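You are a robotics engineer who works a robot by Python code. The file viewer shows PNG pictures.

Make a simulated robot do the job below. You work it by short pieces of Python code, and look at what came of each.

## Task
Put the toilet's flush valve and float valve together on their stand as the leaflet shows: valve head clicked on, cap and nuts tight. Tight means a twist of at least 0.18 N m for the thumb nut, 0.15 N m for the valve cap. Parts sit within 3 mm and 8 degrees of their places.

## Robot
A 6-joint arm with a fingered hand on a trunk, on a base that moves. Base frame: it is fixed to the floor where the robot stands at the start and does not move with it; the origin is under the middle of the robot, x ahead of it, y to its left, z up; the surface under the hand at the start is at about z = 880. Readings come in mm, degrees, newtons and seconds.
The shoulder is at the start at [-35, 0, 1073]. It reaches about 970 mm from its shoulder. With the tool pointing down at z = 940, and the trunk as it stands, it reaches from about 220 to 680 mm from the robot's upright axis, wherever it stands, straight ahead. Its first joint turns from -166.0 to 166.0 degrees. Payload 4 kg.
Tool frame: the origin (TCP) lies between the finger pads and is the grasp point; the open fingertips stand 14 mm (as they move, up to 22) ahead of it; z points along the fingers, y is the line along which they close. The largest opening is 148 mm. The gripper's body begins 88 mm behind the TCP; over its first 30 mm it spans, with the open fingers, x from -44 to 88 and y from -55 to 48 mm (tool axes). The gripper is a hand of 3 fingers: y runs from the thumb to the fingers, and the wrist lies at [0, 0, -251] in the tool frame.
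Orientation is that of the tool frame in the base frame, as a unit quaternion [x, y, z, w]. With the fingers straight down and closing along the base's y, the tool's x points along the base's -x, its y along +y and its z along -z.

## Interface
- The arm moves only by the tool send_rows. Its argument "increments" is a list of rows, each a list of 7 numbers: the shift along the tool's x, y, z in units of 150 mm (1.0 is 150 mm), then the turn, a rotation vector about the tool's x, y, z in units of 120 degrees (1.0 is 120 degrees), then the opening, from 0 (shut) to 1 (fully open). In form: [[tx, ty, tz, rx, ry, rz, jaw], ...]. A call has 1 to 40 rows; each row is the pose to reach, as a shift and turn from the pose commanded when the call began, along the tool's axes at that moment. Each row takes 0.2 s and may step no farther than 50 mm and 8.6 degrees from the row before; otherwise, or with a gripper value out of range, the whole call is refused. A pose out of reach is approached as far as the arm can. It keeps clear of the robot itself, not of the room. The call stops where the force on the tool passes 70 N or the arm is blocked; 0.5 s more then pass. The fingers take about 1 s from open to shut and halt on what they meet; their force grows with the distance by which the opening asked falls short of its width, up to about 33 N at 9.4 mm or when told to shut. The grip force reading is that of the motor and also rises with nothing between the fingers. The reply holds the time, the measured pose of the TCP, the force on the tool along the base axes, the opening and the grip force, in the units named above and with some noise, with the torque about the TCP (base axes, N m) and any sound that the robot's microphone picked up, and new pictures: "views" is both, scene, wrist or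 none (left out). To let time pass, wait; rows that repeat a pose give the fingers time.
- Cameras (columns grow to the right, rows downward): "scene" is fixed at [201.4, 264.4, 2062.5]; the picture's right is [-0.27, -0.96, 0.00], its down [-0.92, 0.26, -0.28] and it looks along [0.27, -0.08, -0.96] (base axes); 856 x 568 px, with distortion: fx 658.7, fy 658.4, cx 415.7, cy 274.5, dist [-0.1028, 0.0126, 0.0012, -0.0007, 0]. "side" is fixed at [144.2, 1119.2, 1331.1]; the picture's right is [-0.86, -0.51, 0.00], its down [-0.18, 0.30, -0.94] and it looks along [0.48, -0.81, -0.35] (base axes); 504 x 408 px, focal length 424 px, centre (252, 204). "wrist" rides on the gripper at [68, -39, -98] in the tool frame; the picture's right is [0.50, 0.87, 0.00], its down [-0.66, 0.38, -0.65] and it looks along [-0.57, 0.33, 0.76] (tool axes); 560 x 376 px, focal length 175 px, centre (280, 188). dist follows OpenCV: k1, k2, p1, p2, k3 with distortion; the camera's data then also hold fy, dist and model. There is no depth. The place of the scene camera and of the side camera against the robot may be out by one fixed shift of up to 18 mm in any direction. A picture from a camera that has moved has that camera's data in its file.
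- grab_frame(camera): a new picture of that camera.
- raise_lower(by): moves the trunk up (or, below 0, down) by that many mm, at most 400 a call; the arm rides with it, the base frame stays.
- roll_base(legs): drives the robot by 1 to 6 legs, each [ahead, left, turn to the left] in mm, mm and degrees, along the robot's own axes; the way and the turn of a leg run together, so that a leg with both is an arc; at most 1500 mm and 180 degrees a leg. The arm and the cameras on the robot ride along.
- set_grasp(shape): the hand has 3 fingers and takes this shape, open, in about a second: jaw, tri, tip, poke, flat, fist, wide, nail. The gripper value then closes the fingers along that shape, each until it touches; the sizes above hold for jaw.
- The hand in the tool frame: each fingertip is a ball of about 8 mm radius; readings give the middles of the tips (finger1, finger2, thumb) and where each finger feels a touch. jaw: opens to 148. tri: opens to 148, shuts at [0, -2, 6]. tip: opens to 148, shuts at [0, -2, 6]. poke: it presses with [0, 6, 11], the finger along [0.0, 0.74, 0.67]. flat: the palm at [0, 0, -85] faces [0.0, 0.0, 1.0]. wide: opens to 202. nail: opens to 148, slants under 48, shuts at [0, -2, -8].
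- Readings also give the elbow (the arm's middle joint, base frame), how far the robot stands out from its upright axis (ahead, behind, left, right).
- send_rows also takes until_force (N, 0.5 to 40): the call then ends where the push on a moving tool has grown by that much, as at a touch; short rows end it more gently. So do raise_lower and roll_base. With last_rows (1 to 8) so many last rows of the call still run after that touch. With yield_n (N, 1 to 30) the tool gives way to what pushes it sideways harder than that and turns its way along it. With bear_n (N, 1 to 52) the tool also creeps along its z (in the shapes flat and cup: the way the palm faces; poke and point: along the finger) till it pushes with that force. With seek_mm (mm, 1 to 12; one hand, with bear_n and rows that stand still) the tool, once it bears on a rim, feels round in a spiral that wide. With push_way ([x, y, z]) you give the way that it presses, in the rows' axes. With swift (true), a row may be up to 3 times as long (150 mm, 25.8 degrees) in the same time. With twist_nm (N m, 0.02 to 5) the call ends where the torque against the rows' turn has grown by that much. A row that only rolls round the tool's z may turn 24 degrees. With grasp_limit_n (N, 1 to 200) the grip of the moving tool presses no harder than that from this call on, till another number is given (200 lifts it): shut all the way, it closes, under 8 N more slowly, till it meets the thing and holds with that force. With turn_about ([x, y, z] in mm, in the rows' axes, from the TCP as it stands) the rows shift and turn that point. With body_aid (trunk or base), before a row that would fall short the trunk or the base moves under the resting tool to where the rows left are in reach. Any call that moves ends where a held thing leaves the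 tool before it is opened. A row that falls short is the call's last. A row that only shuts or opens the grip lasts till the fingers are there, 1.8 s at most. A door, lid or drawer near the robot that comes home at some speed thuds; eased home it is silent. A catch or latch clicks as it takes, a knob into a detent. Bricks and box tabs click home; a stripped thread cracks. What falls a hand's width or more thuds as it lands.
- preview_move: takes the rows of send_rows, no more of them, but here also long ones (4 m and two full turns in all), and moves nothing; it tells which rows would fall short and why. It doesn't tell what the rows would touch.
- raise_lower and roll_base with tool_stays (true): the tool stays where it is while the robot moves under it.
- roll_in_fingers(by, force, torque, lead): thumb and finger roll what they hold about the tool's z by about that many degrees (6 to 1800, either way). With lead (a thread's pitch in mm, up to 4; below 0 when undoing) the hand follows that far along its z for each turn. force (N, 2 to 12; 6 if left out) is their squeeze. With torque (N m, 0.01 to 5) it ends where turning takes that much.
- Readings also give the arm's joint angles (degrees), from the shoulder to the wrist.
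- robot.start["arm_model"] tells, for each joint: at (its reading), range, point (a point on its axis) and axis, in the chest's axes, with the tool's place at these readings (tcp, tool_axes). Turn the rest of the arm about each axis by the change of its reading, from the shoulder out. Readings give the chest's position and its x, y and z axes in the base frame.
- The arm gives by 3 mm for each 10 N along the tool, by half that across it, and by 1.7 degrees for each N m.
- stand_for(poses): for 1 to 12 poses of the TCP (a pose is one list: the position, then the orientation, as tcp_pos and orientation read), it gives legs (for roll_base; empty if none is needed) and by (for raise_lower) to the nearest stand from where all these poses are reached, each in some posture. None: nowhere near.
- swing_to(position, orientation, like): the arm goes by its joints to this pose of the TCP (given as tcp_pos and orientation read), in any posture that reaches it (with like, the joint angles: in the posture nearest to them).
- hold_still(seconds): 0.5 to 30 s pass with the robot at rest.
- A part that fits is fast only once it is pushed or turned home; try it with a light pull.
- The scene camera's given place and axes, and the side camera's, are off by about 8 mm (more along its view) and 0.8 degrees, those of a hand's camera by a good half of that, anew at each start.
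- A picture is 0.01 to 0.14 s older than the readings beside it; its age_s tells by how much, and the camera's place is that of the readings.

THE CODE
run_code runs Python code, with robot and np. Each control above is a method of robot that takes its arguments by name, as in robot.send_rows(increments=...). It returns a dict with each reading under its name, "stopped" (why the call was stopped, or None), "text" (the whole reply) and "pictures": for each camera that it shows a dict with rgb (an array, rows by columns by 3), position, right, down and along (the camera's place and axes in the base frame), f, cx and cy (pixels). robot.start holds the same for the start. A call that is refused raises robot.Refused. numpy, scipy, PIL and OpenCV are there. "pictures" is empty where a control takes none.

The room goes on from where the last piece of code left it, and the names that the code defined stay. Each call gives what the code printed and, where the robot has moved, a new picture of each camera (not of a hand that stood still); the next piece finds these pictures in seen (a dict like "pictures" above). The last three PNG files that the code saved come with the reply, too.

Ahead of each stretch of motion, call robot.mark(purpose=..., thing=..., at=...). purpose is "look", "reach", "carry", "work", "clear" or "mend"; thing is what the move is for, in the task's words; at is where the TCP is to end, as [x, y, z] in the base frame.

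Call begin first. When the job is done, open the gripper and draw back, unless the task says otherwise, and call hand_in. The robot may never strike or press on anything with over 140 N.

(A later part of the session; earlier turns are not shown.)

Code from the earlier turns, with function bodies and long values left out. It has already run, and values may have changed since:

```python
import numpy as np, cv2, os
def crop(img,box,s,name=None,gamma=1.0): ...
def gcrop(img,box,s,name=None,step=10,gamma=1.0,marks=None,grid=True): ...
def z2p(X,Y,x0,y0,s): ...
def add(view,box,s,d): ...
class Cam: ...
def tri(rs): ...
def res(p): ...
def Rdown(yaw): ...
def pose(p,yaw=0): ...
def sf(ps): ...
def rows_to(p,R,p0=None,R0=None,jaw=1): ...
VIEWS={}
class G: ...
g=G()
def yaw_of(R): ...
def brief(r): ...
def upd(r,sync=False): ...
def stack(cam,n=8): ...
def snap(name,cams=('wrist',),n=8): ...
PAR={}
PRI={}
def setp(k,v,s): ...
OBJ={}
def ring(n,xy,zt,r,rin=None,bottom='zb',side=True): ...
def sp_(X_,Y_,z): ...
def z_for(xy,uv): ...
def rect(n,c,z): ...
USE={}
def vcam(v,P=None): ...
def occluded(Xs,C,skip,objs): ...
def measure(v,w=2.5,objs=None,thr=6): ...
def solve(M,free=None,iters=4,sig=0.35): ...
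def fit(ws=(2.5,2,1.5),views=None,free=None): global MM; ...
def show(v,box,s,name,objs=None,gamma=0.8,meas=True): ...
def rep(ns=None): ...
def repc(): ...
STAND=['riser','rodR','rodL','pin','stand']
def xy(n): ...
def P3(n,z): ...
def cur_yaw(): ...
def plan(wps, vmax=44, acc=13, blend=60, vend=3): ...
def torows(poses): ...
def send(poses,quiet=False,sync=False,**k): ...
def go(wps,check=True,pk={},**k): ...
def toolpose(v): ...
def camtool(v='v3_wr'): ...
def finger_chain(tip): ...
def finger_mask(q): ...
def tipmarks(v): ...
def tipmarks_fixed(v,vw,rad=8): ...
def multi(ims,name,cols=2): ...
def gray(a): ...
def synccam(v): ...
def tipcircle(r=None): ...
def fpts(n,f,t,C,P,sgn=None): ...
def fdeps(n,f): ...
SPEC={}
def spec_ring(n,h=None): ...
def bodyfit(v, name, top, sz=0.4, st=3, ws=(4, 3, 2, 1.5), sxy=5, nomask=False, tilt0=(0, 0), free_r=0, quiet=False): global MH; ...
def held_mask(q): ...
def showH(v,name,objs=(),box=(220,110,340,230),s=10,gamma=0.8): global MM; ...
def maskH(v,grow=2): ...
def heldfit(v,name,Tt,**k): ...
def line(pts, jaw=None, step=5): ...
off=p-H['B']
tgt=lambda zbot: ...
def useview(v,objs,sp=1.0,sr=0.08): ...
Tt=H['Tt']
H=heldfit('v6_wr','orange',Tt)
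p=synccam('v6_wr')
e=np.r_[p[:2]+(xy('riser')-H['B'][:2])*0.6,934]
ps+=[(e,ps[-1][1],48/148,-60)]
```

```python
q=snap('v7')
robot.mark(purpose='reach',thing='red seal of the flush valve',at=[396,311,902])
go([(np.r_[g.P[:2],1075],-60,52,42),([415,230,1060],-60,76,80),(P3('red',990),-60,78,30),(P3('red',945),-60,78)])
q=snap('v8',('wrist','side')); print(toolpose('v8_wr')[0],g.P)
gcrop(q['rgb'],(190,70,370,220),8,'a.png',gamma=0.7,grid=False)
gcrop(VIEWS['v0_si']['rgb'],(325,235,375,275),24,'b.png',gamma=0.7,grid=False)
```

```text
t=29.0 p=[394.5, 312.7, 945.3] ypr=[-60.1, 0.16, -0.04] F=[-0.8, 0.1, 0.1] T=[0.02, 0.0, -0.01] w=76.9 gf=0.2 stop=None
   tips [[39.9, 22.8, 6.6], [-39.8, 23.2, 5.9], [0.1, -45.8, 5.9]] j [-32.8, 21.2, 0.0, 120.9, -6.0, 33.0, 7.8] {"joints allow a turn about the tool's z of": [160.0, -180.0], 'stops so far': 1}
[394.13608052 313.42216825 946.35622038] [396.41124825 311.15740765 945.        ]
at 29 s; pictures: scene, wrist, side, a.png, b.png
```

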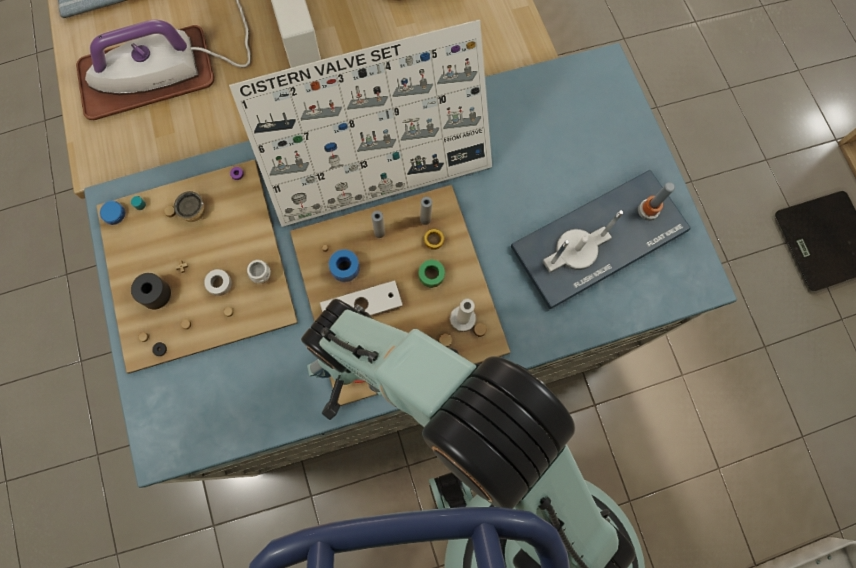

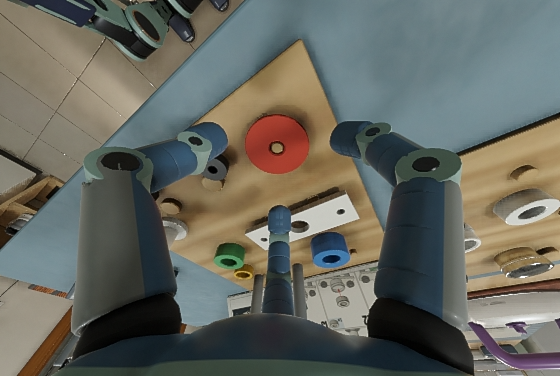

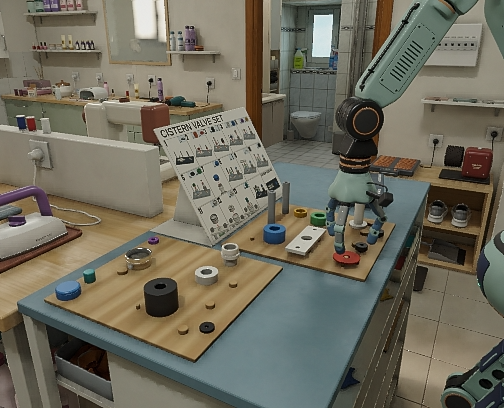

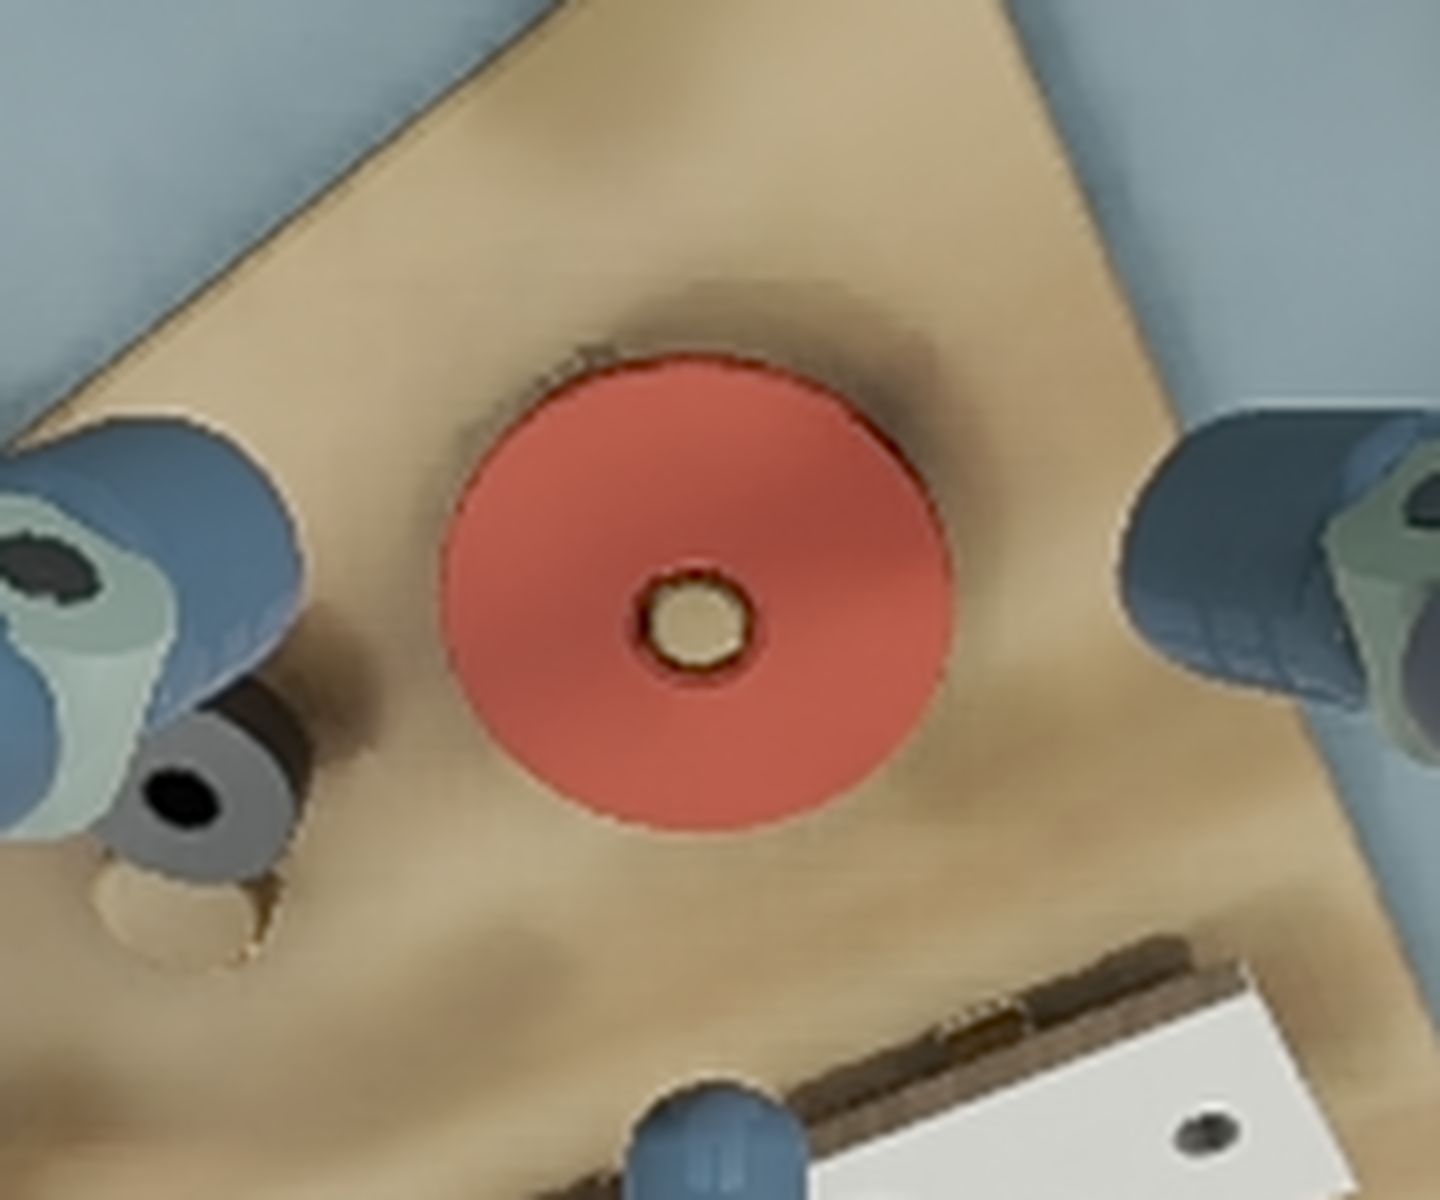

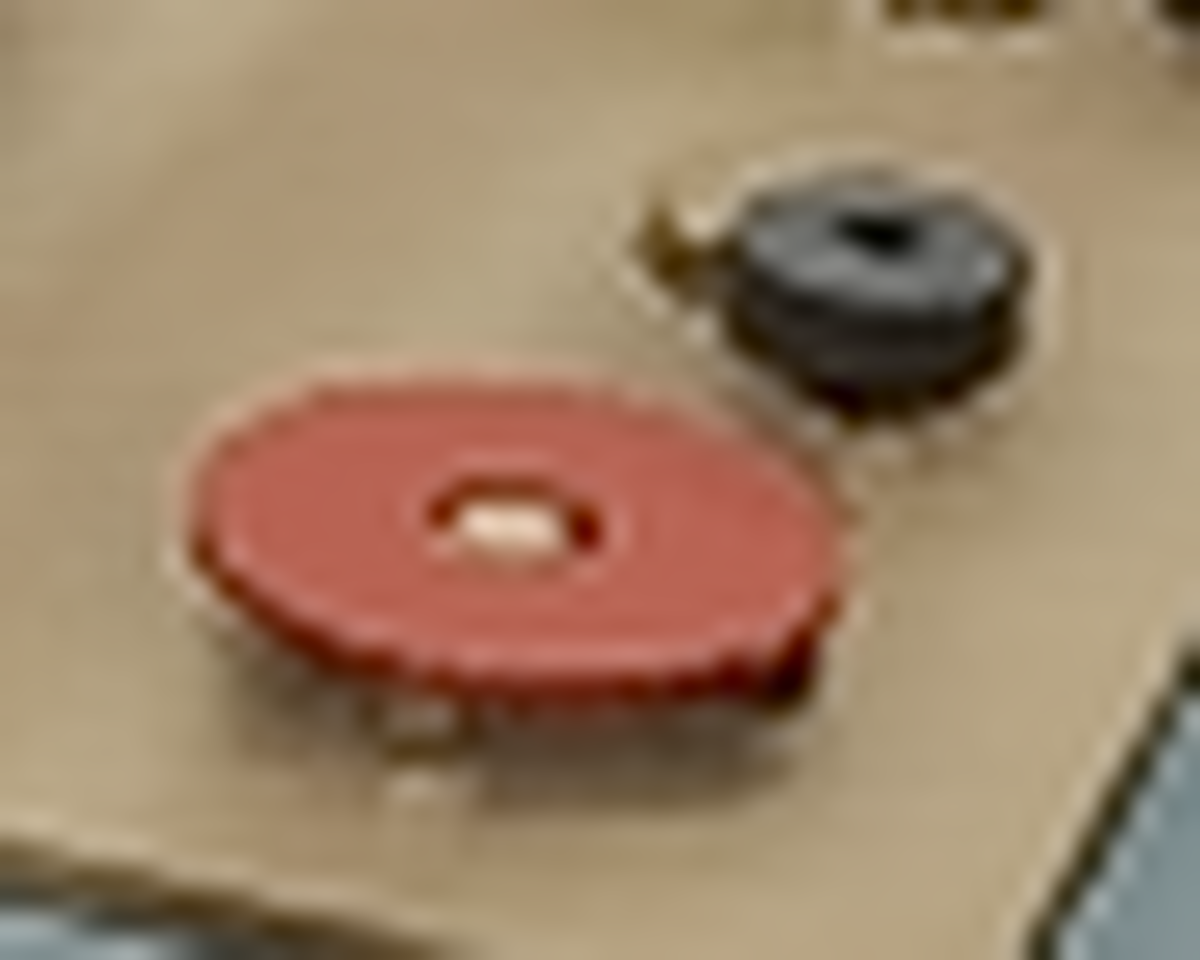

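```python
setp('red.ri',6.5,2); OBJ['red']['F']=[('circ','red.z','red.r','all'),('circ','red.z','red.ri','all')]
setp('red.zl',894.5,2); OBJ['red']['F'].append(('circ','red.zl','red.r','near'))
for v in ('v0_wr','v1_wr','v2_wr','v1_sc'): pass
_measure=measure
def measure(v,w=2.5,objs=None,thr=6):
    out=_measure(v,w,objs,thr); c=vcam(v)
    keep=[]
    for m in out:   # drop features too close to a twin edge in far views
        if m['f'][1] in ('red.zl',) or m['f'][2]=='red.ri':
            if np.linalg.norm(c.C-P3('red',897))>250: continue
        keep.append(m)
    return keep
VIEWS['v7_wr']['polys']=[np.array([(250,135),(305,135),(305,195),(250,195)])]
useview('v7_wr',STAND)
useview('v8_wr',['red','nutA','plate','hL','hR','hC','blue','green','yellow','wring','RB','LB'])
fit((4,3,2,1.5)); repc(); rep(['red','nutA','plate','riser','pin'])
for v in ['v7_wr','v8_wr']: print(v,np.round([PAR[f'{v}{i}'] for i in range(6)],2),np.round(toolpose(v)[0],1),VIEWS[v]['r']['tcp_pos'],np.round(yaw_of(toolpose(v)[1]),2))
show('v8_wr',(190,90,370,280),7,'a.png')
show('v7_wr',(160,0,560,320),4,'b.png')
```

```text
fit 4 (8299, np.float64(0.19842362680878445)); fit 3 (8289, np.float64(0.18647890628087893)); fit 2 (8246, np.float64(0.17509681409693478)); fit 1.5 (8121, np.float64(0.16743750379496225)); 
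scene ['-2.67(1.18)', '-8.06(1.28)', '14.23(1.37)', '0.15(0.06)', '-0.14(0.05)', '1.08(0.07)']
side ['-9.49(1.51)', '1.35(1.07)', '10.94(1.51)', '0.41(0.04)', '-0.19(0.07)', '-0.01(0.04)']
wrist ['1.20(0.48)', '3.63(0.64)', '5.52(0.80)', '0.06(0.04)', '0.52(0.06)', '0.39(0.06)']
{'zb': (np.float64(886.4), np.float64(0.9)), 'zs': (np.float64(896.0), np.float64(1.0)), 'zseat': (np.float64(909.7), np.float64(1.0)), 'zfl': (np.float64(908.9), np.float64(1.0))}
red x=396.3(0.7) y=310.7(0.6) z=897.4(0.9) r=28.7(0.1) ri=4.9(0.1) zl=897.3(1.0)
nutA x=383.0(0.6) y=246.0(0.6) z=901.7(0.9) r=13.7(0.1) ri=4.4(0.1)
plate z=903.7(0.9) x=503.0(0.7) y=279.9(0.6) a=2.3(0.1) u=24.3(0.1) v=70.5(0.1)
riser x=542.9(0.8) y=-290.6(0.7) z=1012.2(0.9) r=8.5(0.1) rf=20.1(0.1)
pin x=502.0(0.7) y=-129.4(0.6) z=963.1(1.0) r=5.4(0.1) rf=37.9(0.1)
v7_wr [-0.49 -0.42  0.43 -0.01  0.08  0.17] [ 543.5 -289.   935.2] [543.2, -287.6, 935.9] [-59.65   0.25  -0.16]
v8_wr [ 0.53 -1.16  1.33  0.09 -0.   -0.07] [394.5 313.8 944.7] [394.5, 312.7, 945.3] [-6.009e+01 -5.000e-02 -3.000e-02]
at 29 s; pictures: a.png, b.png
```

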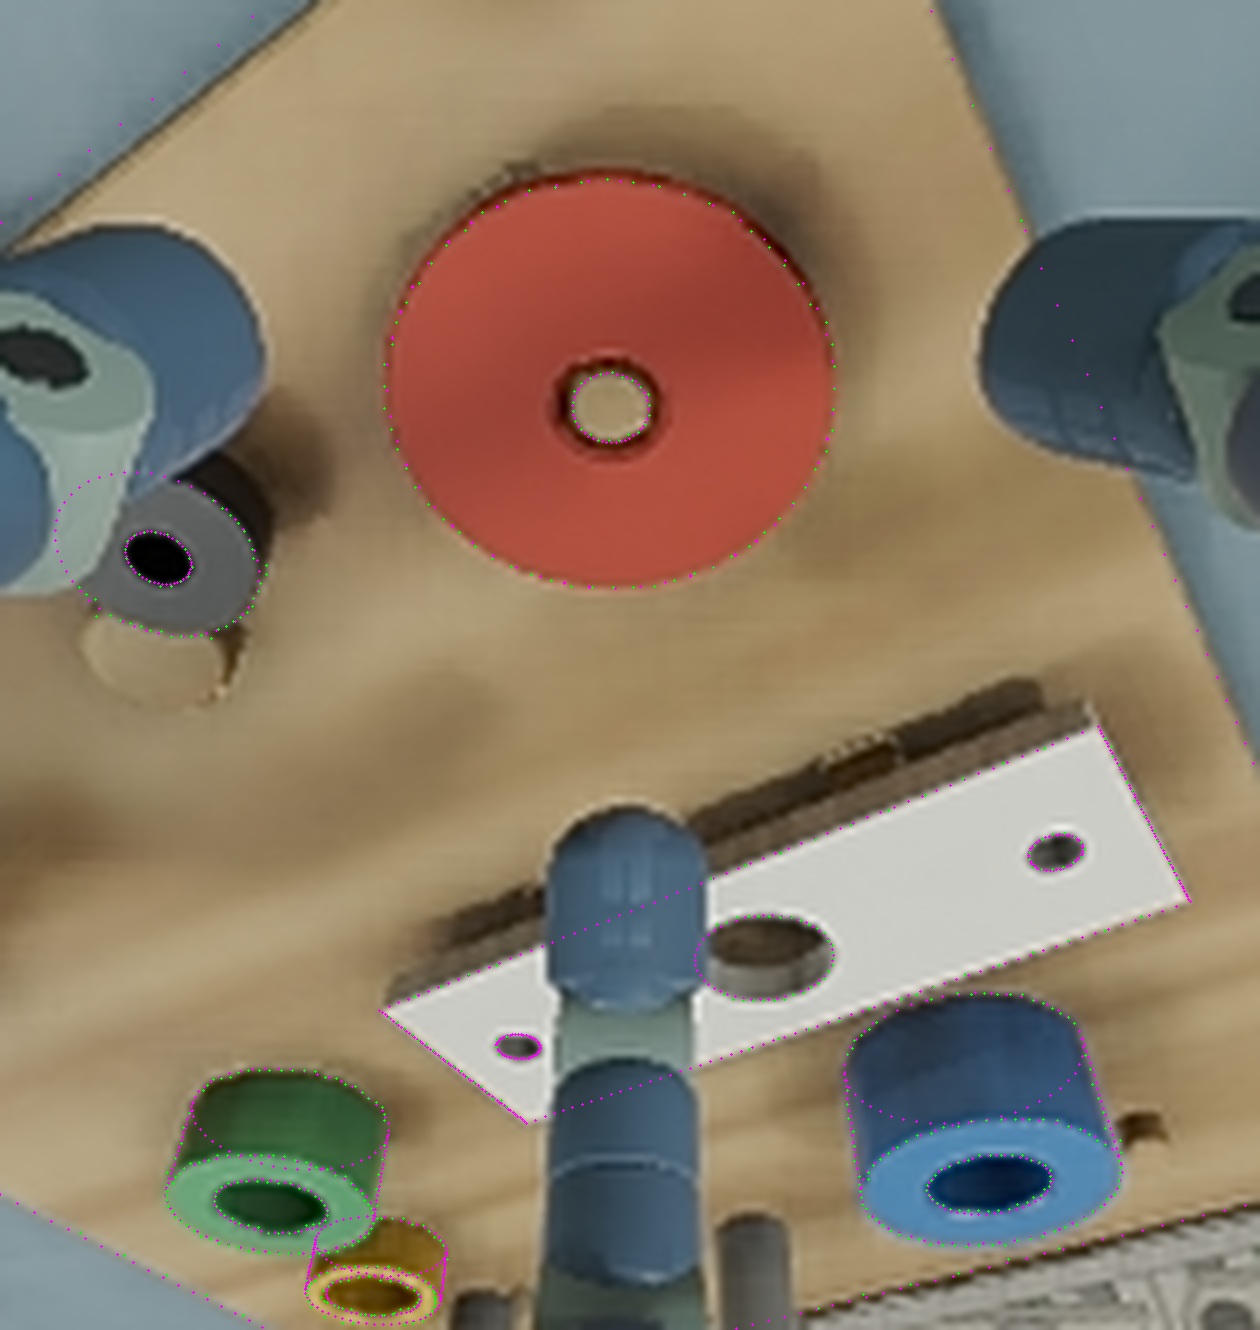

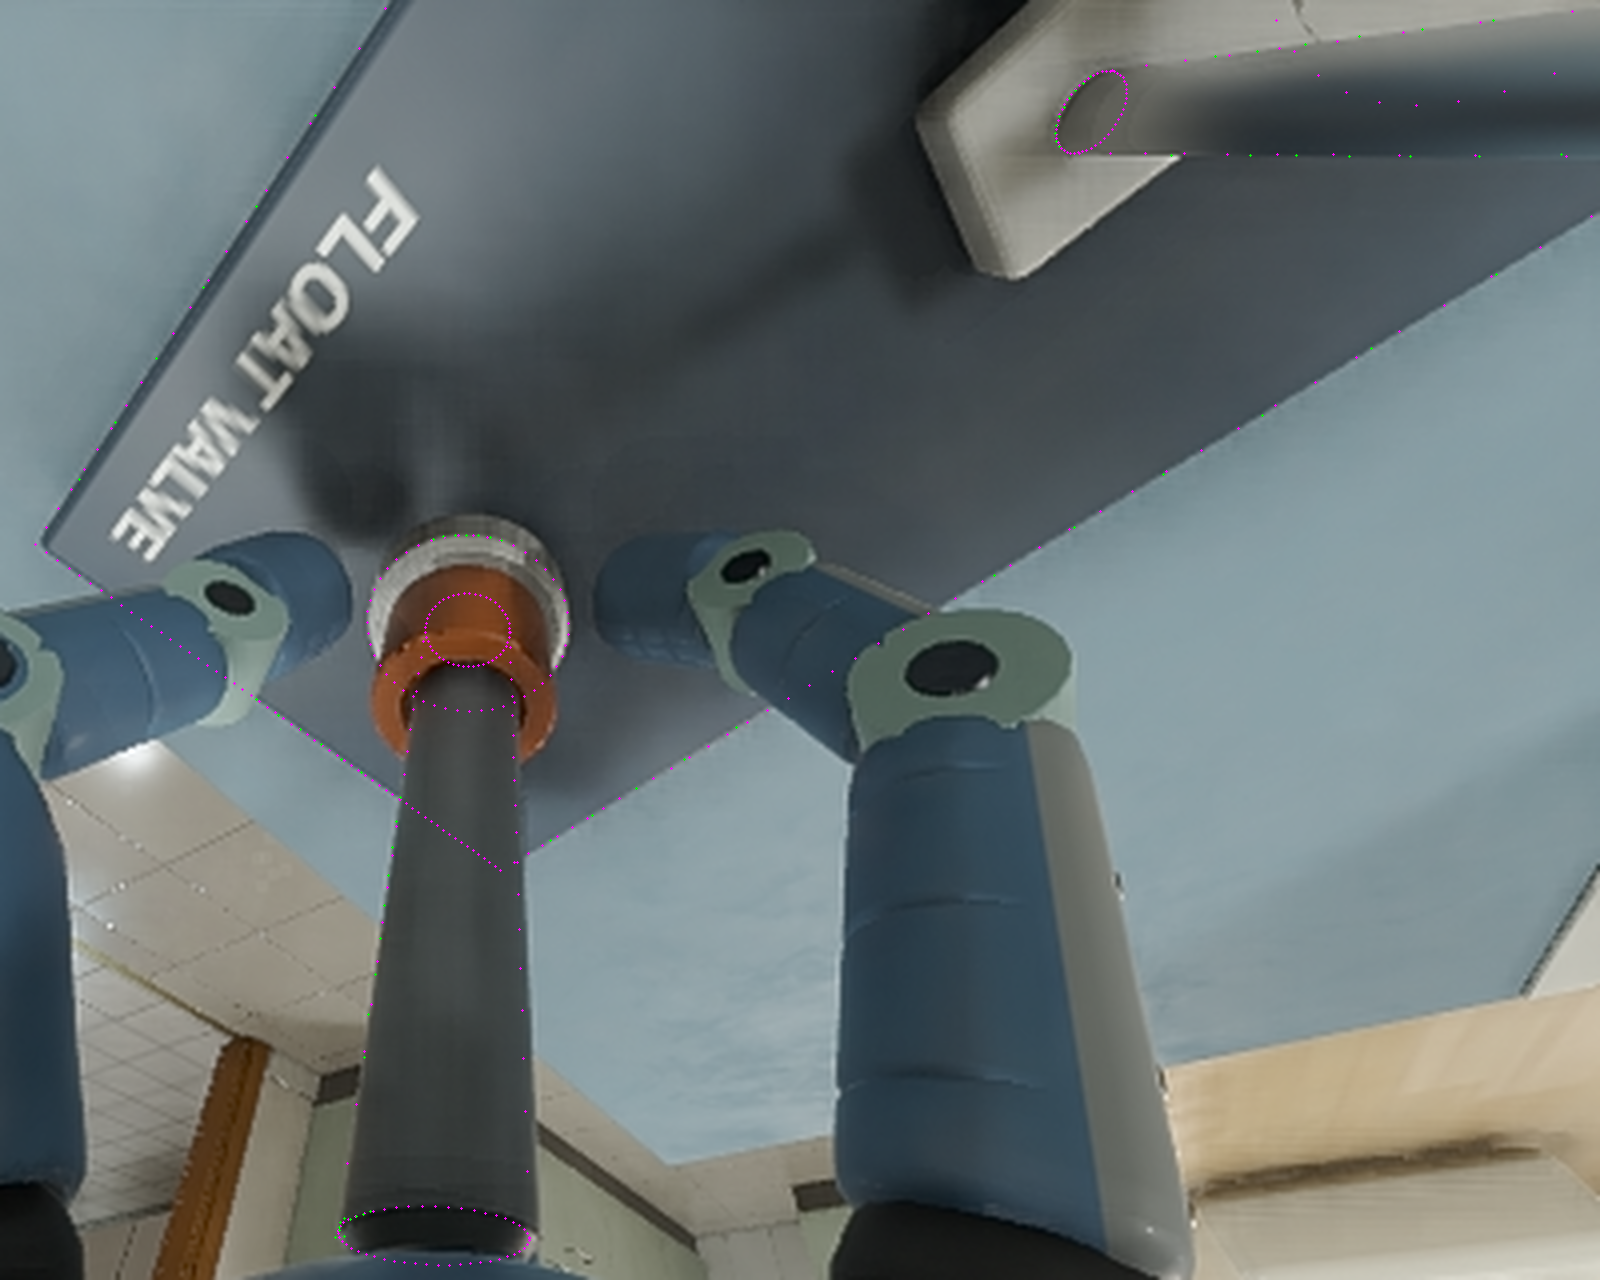

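```python
GC=np.array([-0.8,-1.2,0])   # where the three fingers centre a part, tool frame
def over(n_or_xy,z,yaw,c=None):
    p=xy(n_or_xy) if isinstance(n_or_xy,str) else np.array(n_or_xy[:2])
    c=GC if c is None else np.r_[c[:2],0]
    return np.r_[p,z]-Rdown(yaw).apply(c)
def grasp(n,z,w,F,zmid=None,yaw=None,c=None):
    yaw=g.yaw if yaw is None else yaw; e=over(n,z,yaw,c); zmid=zmid or (z+g.P[2])/2
    ps=plan([(np.r_[e[:2],zmid],yaw,w,15),(e,yaw,w)],vmax=25,acc=8)
    ps+=[(e,ps[-1][1],0,yaw)]
    return send(ps,grasp_limit_n=F)
synccam('v8_wr')
r=grasp('red',901.8,74,10)
q=snap('v9',('wrist','side'))
SPEC['red']=dict(F=[('circ',0,28.7,'all')],h=3.3)
useview('v9_wr',['nutA','plate','hL','hR','hC','blue','green','yellow','wring','RB','LB']); 
H=bodyfit('v9_wr','red',P3('red',897.4),sz=1); maskH('v9_wr'); fit((3,2,1.5),views=['v9_wr'],free=lambda k:k.startswith('v9_wr'))
H=bodyfit('v9_wr','red',P3('red',897.4),sz=1); print(toolpose('v9_wr')[0],g.P)
showH('v9_wr','a.png',box=(200,100,360,230),s=9)
gcrop(VIEWS['v9_si']['rgb'],(315,220,385,275),20,'b.png',gamma=0.7,grid=False)
```

```text
t=31.8 p=[397.7, 312.5, 903.4] ypr=[-60.1, 0.16, -0.04] F=[-0.2, -0.6, 0.8] T=[-0.05, -0.01, -0.01] w=53.3 gf=10.6 stop=None
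   tips [[28.6, 16.8, 4.9], [-28.1, 17.0, 5.4], [-0.2, -34.3, 5.4]] j [-32.0, 26.7, 0.0, 121.3, -7.0, 27.0, 8.2] {'touch': [[25.2, 13.2, 4.5], [-24.5, 14.6, 5.1], [1.4, -29.3, 6.5]], "joints allow a turn about the tool's z of": [160.0, -180.0], 'stops so far': 1}
red (46, np.float64(0.17575008762714928)) top [395.67 310.91 898.69] bottom [395.74 310.9  895.39] tilt [-1.2  0. ] sd [np.float64(0.29), np.float64(0.21), np.float64(0.51), np.float64(0.65), np.float64(0.63)] tool T,B [ 0.38 -0.59  5.33] [ 0.34 -0.53  8.63] {}
fit 3 (485, np.float64(0.2608121643554926)); fit 2 (479, np.float64(0.22081088636100205)); fit 1.5 (468, np.float64(0.21102234284876525)); 
red (46, np.float64(0.1616591410634215)) top [396.2  311.58 898.08] bottom [396.25 311.61 894.78] tilt [-0.9 -0.4] sd [np.float64(0.28), np.float64(0.2), np.float64(0.47), np.float64(0.6), np.float64(0.6)] tool T,B [ 0.69 -0.87  4.71] [ 0.68 -0.83  8.01] {}
[397.28652864 311.4218107  902.78478581] [396.98789614 311.95327047 901.8       ]
at 32 s; pictures: scene, wrist, side, a.png, b.png
```

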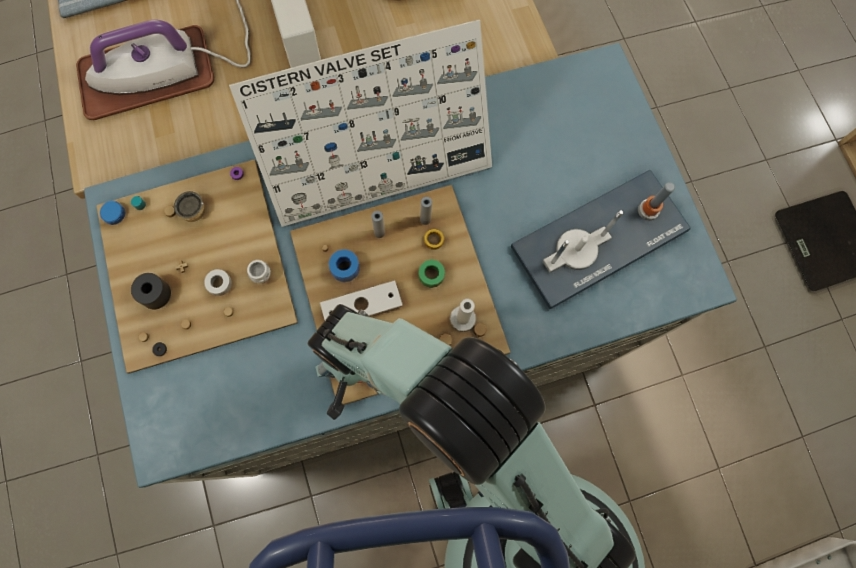

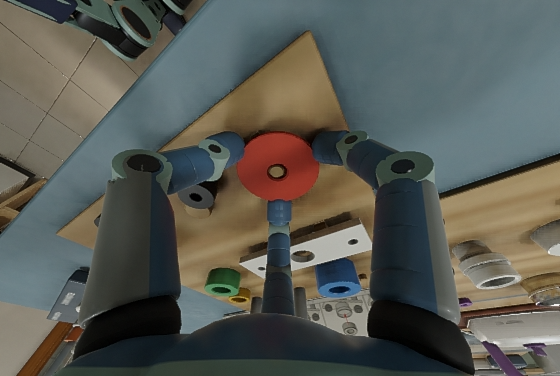

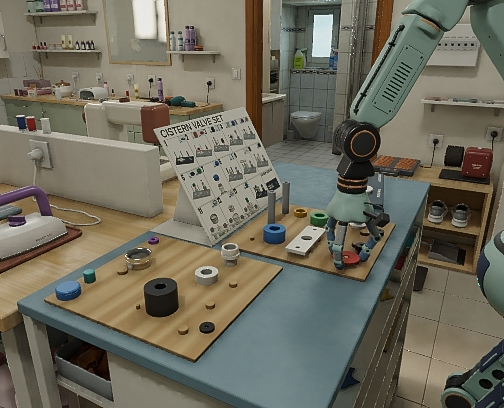

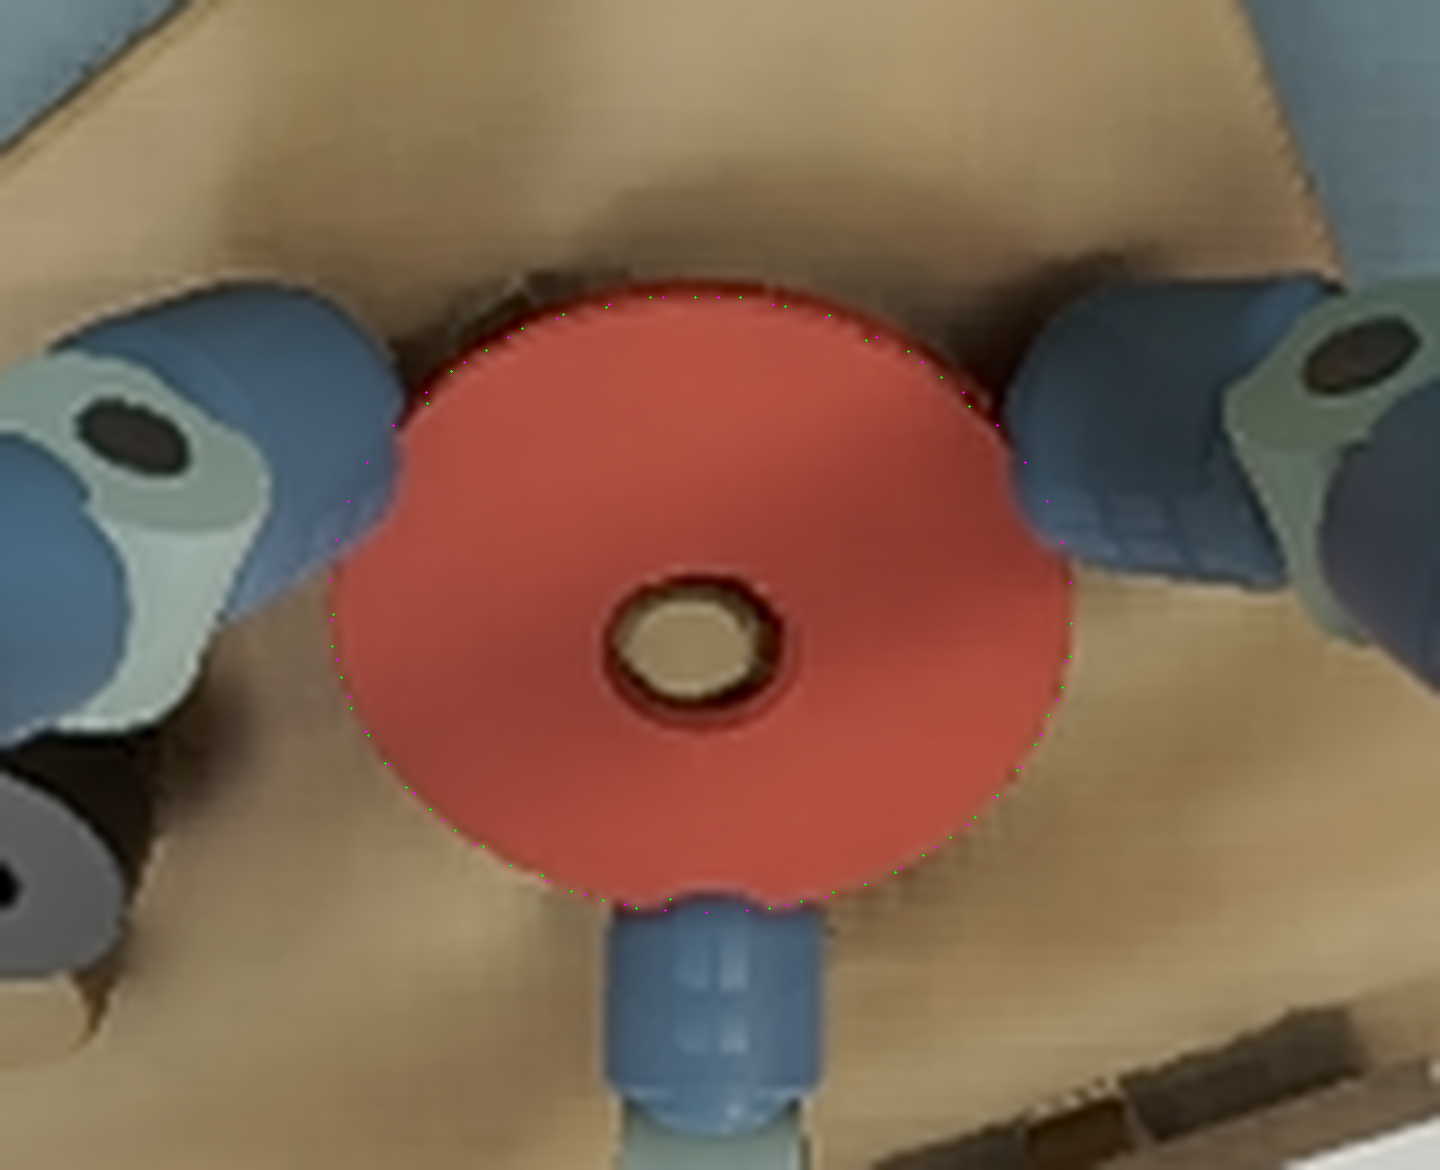

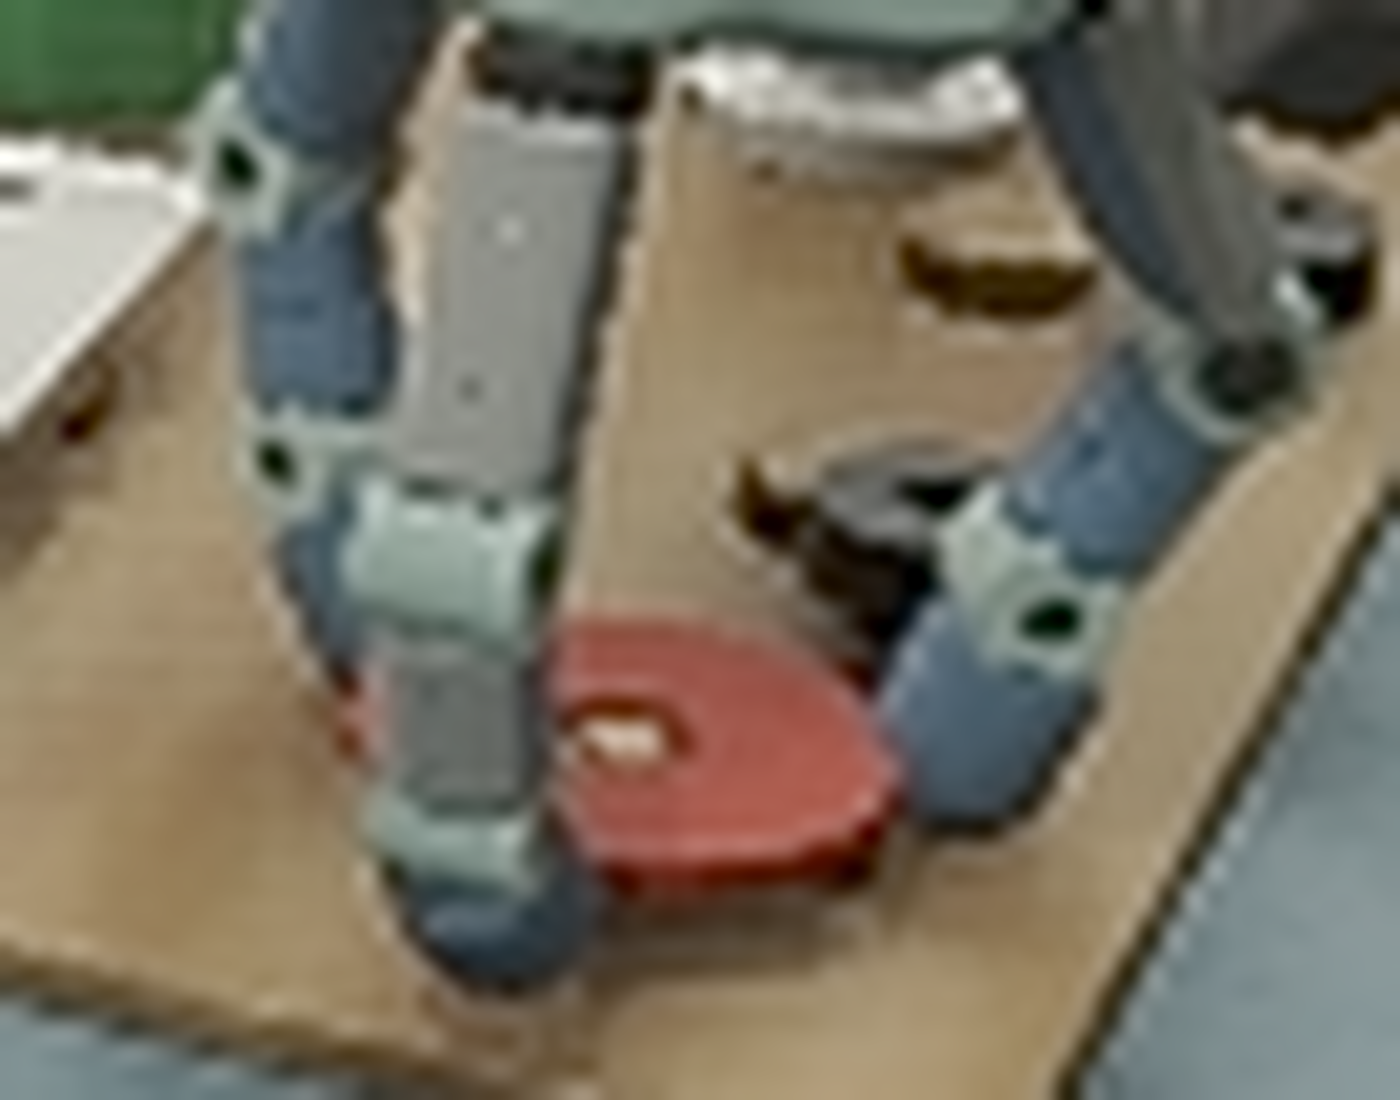

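```python
Tt=H['Tt']; synccam('v9_wr')
robot.mark(purpose='carry',thing='red seal onto the guide pin',at=[502,-129,925])
go([(np.r_[g.P[:2],1065],-56,0,100),(over('pin',1075,-16,Tt),-16,0,25),(over('pin',1048,-16,Tt),-16,0)])
q=snap('v10',('wrist',))
useview('v10_wr',STAND); H=heldfit('v10_wr','red',Tt,sz=1); maskH('v10_wr')
fit((4,3,2,1.5)); repc(); rep(STAND); v='v10_wr'; print(np.round([PAR[f'{v}{i}'] for i in range(6)],2),toolpose(v)[0],g.P)
H=heldfit('v10_wr','red',Tt,sz=0.6)
showH('v10_wr','a.png',STAND,box=(150,40,410,230),s=6)
```

```text
t=35.8 p=[502.7, -130.4, 1047.5] ypr=[-16.21, -0.03, 0.23] F=[0.5, 0.7, -0.4] T=[-0.01, 0.02, 0.01] w=53.0 gf=10.2 stop=None
   tips [[29.1, 16.3, 4.9], [-28.7, 16.1, 6.8], [-0.2, -34.3, 5.4]] j [26.6, 21.8, 0.0, 97.3, 3.5, 55.4, -102.3] {'touch': [[25.2, 12.4, 4.9], [-23.7, 12.9, 6.4], [1.3, -29.3, 6.2]], "joints allow a turn about the tool's z of": [270.0, -70.0], 'stops so far': 1}
red (46, np.float64(0.1054684903011627)) top [ 501.01 -131.91 1043.61] bottom [ 501.09 -131.87 1040.31] tilt [-1.3 -0.7] sd [np.float64(0.24), np.float64(0.13), np.float64(0.37), np.float64(0.53), np.float64(0.5)] tool T,B [ 1.62 -1.53  4.54] [ 1.56 -1.48  7.84] {}
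fit 4 (9074, np.float64(0.19497512097924868)); fit 3 (9048, np.float64(0.18493309967780078)); fit 2 (8985, np.float64(0.17559458510376094)); fit 1.5 (8847, np.float64(0.16928345062054226)); 
scene ['-2.31(1.14)', '-7.92(1.25)', '14.56(1.31)', '0.16(0.06)', '-0.12(0.05)', '1.10(0.06)']
side ['-8.83(1.34)', '0.90(1.04)', '10.84(1.39)', '0.44(0.03)', '-0.16(0.07)', '0.02(0.03)']
wrist ['1.29(0.44)', '3.52(0.62)', '5.49(0.77)', '0.07(0.03)', '0.47(0.05)', '0.40(0.06)']
{'zb': (np.float64(886.5), np.float64(0.9)), 'zs': (np.float64(896.2), np.float64(1.0)), 'zseat': (np.float64(909.9), np.float64(0.9)), 'zfl': (np.float64(908.9), np.float64(0.9))}
riser x=542.9(0.8) y=-290.2(0.7) z=1012.2(0.9) r=8.6(0.0) rf=20.1(0.1)
rodR x=515.8(0.7) y=-182.8(0.6) z=1025.1(0.9) r=3.9(0.0)
rodL x=488.6(0.6) y=-75.9(0.6) z=1025.1(1.0) r=3.6(0.1)
pin x=501.9(0.7) y=-129.2(0.6) z=963.2(1.0) r=5.5(0.1) rf=37.9(0.1)
stand x=517.0(0.7) y=-187.9(0.6) a=14.2(0.1) u=70.2(0.1) v=161.2(0.3)
[-0.3  -0.05 -0.53  0.   -0.01  0.01] [ 502.67718475 -131.26630901 1048.52490344] [ 502.84992    -128.78842263 1048.        ]
red (46, np.float64(0.10717406333573073)) top [ 500.59 -132.11 1043.91] bottom [ 500.67 -132.07 1040.61] tilt [-1.3 -0.7] sd [np.float64(0.21), np.float64(0.12), np.float64(0.33), np.float64(0.49), np.float64(0.5)] tool T,B [ 1.77 -1.4   4.61] [ 1.71 -1.35  7.91] {}
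at 36 s; pictures: scene, wrist, side, a.png
```

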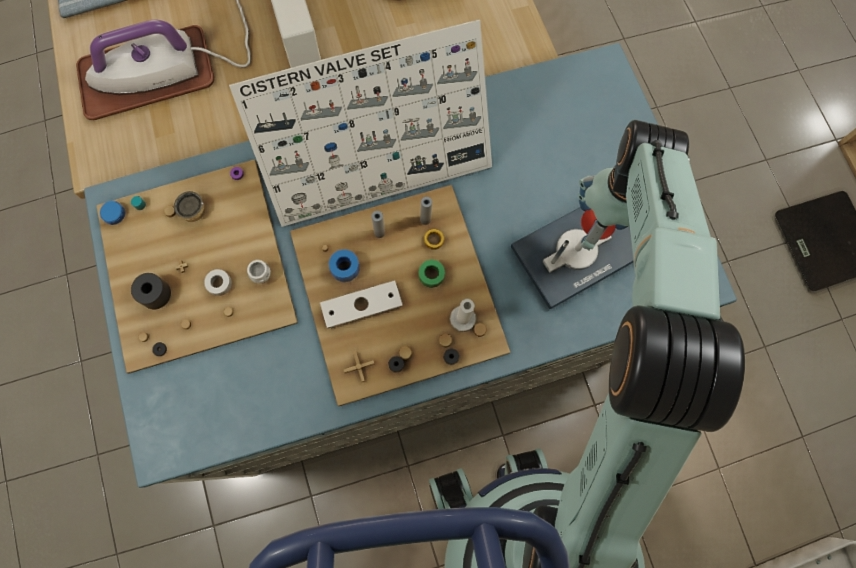

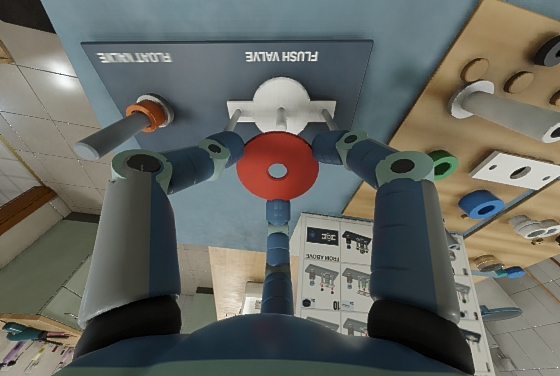

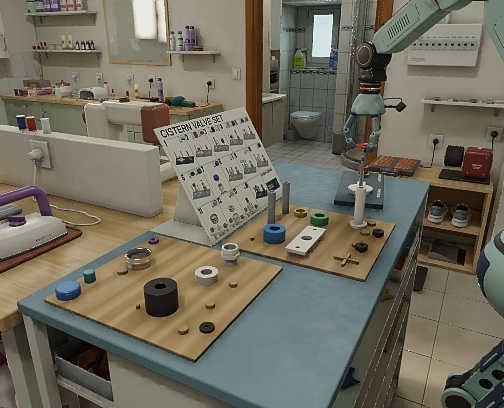

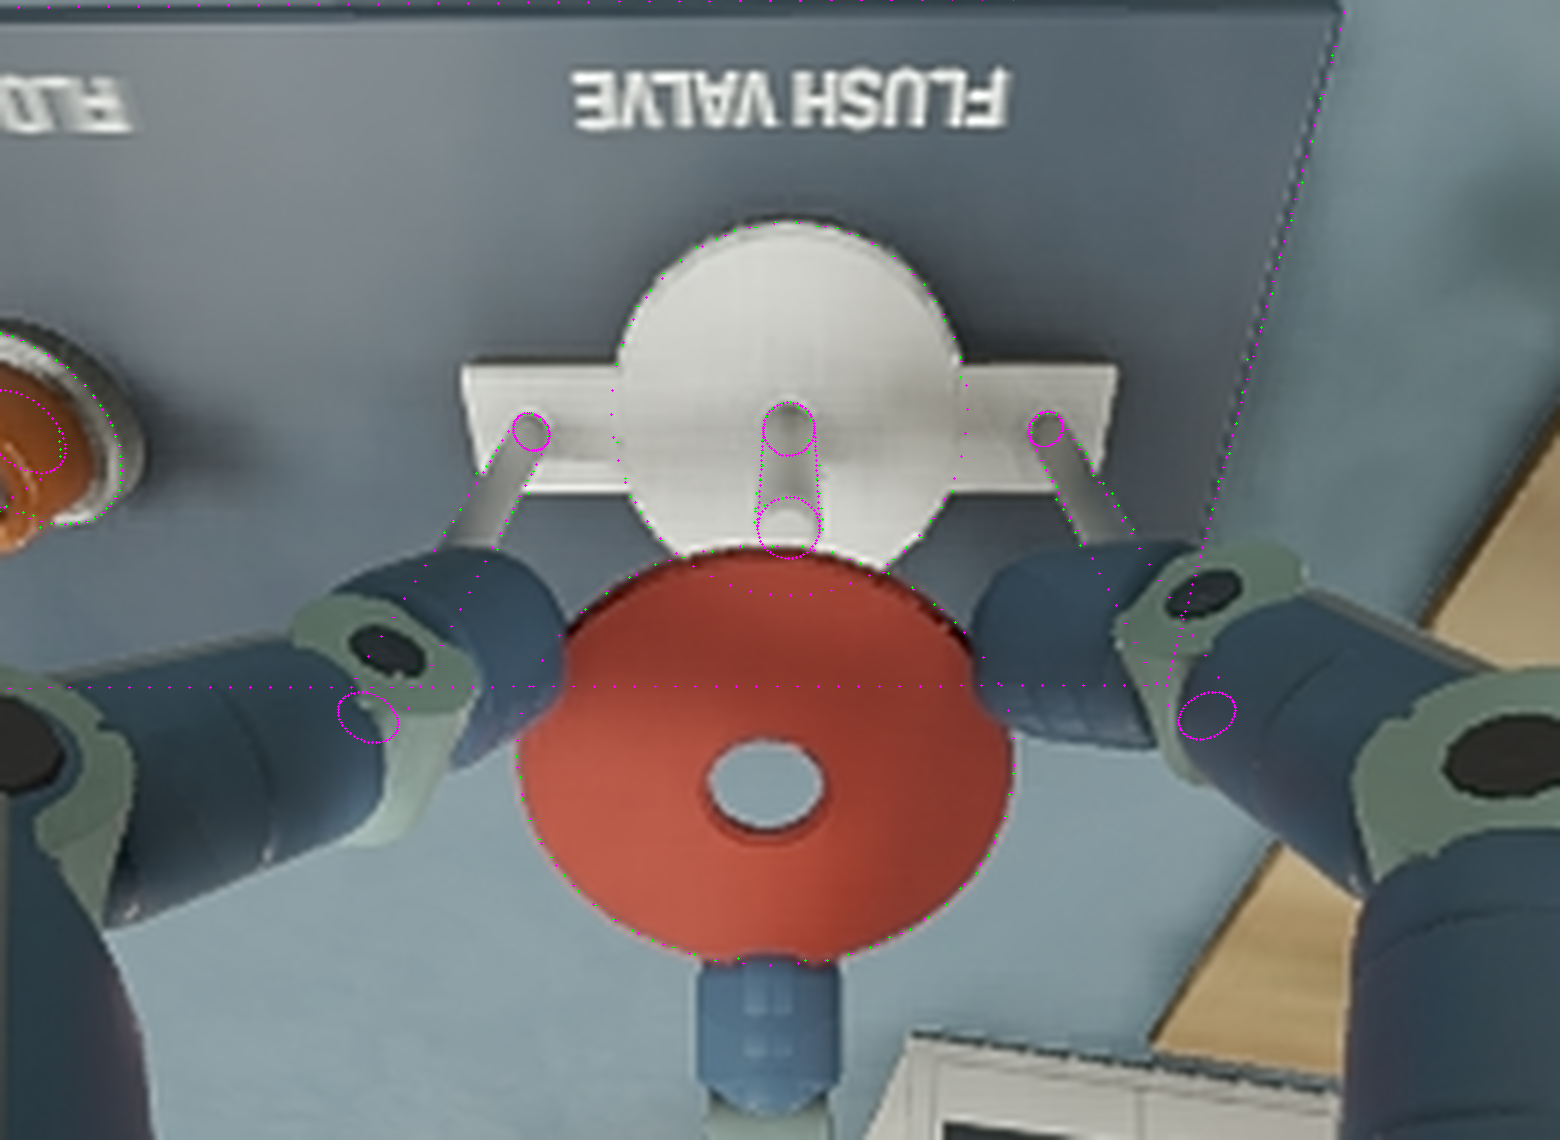

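```python
SPEC['red']=dict(F=[('circ',0,28.7,'far'),('circ',3.3,28.7,'near')],h=3.3)
H=heldfit('v10_wr','red',Tt,sz=0.4,st=1.5)
p=synccam('v10_wr'); off=p-H['B']
tgt=lambda zbot: P3('pin',zbot)+off
r=send(plan([(tgt(1000),-16,0,20),(tgt(970),-16,0)],vmax=25,acc=9))
r=send(line([tgt(921)]),until_force=3.5)
q=snap('v11')
gcrop(q['rgb'],(150,60,410,260),6,'a.png',gamma=0.8,grid=False)
```

```text
red (47, np.float64(0.10736669653778991)) top [ 501.59 -131.87 1043.73] bottom [ 501.56 -131.87 1040.43] tilt [ 0.6 -0.2] sd [np.float64(0.16), np.float64(0.1), np.float64(0.26), np.float64(0.41), np.float64(0.42)] tool T,B [ 0.88 -0.9   4.79] [ 0.91 -0.92  8.09] {}
t=37.5 p=[505.1, -125.7, 975.8] ypr=[-16.32, -0.03, 0.23] F=[0.2, 0.0, -1.1] T=[0.0, -0.03, 0.03] w=53.0 gf=10.0 stop=None
   tips [[29.1, 16.3, 4.9], [-28.6, 14.9, 5.9], [-0.2, -34.3, 5.4]] j [25.7, 27.7, 0.0, 101.0, 3.9, 46.0, -102.1] {'touch': [[24.8, 12.1, 5.4], [-25.0, 12.8, 6.5], [0.7, -29.2, 5.9]], "joints allow a turn about the tool's z of": [270.0, -70.0], 'stops so far': 1}
t=38.6 p=[504.6, -124.5, 970.7] ypr=[-16.32, -0.03, 0.23] F=[-0.4, -0.3, 0.1] T=[0.0, 0.0, -0.02] w=53.2 gf=9.5 stop=stopped in row 3: the force on the tool changed by as much as was asked; the commanded pose now lies on the row's line, as far along as the tool got
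   tips [[29.1, 16.3, 4.9], [-29.1, 16.1, 5.2], [0.0, -34.9, 6.1]] j [25.6, 28.1, 0.0, 101.3, 3.9, 45.2, -102.1] {'touch': [[25.5, 11.6, 4.3], [-24.4, 13.0, 5.3], [1.3, -28.9, 6.1]], "joints allow a turn about the tool's z of": [270.0, -70.0], 'stops so far': 1, 'stopped in row 3': "the force on the tool changed by as much as was asked; the commanded pose now lies on the row's line, as far along as the tool got"}
at 39 s; pictures: scene, wrist, side, a.png
```

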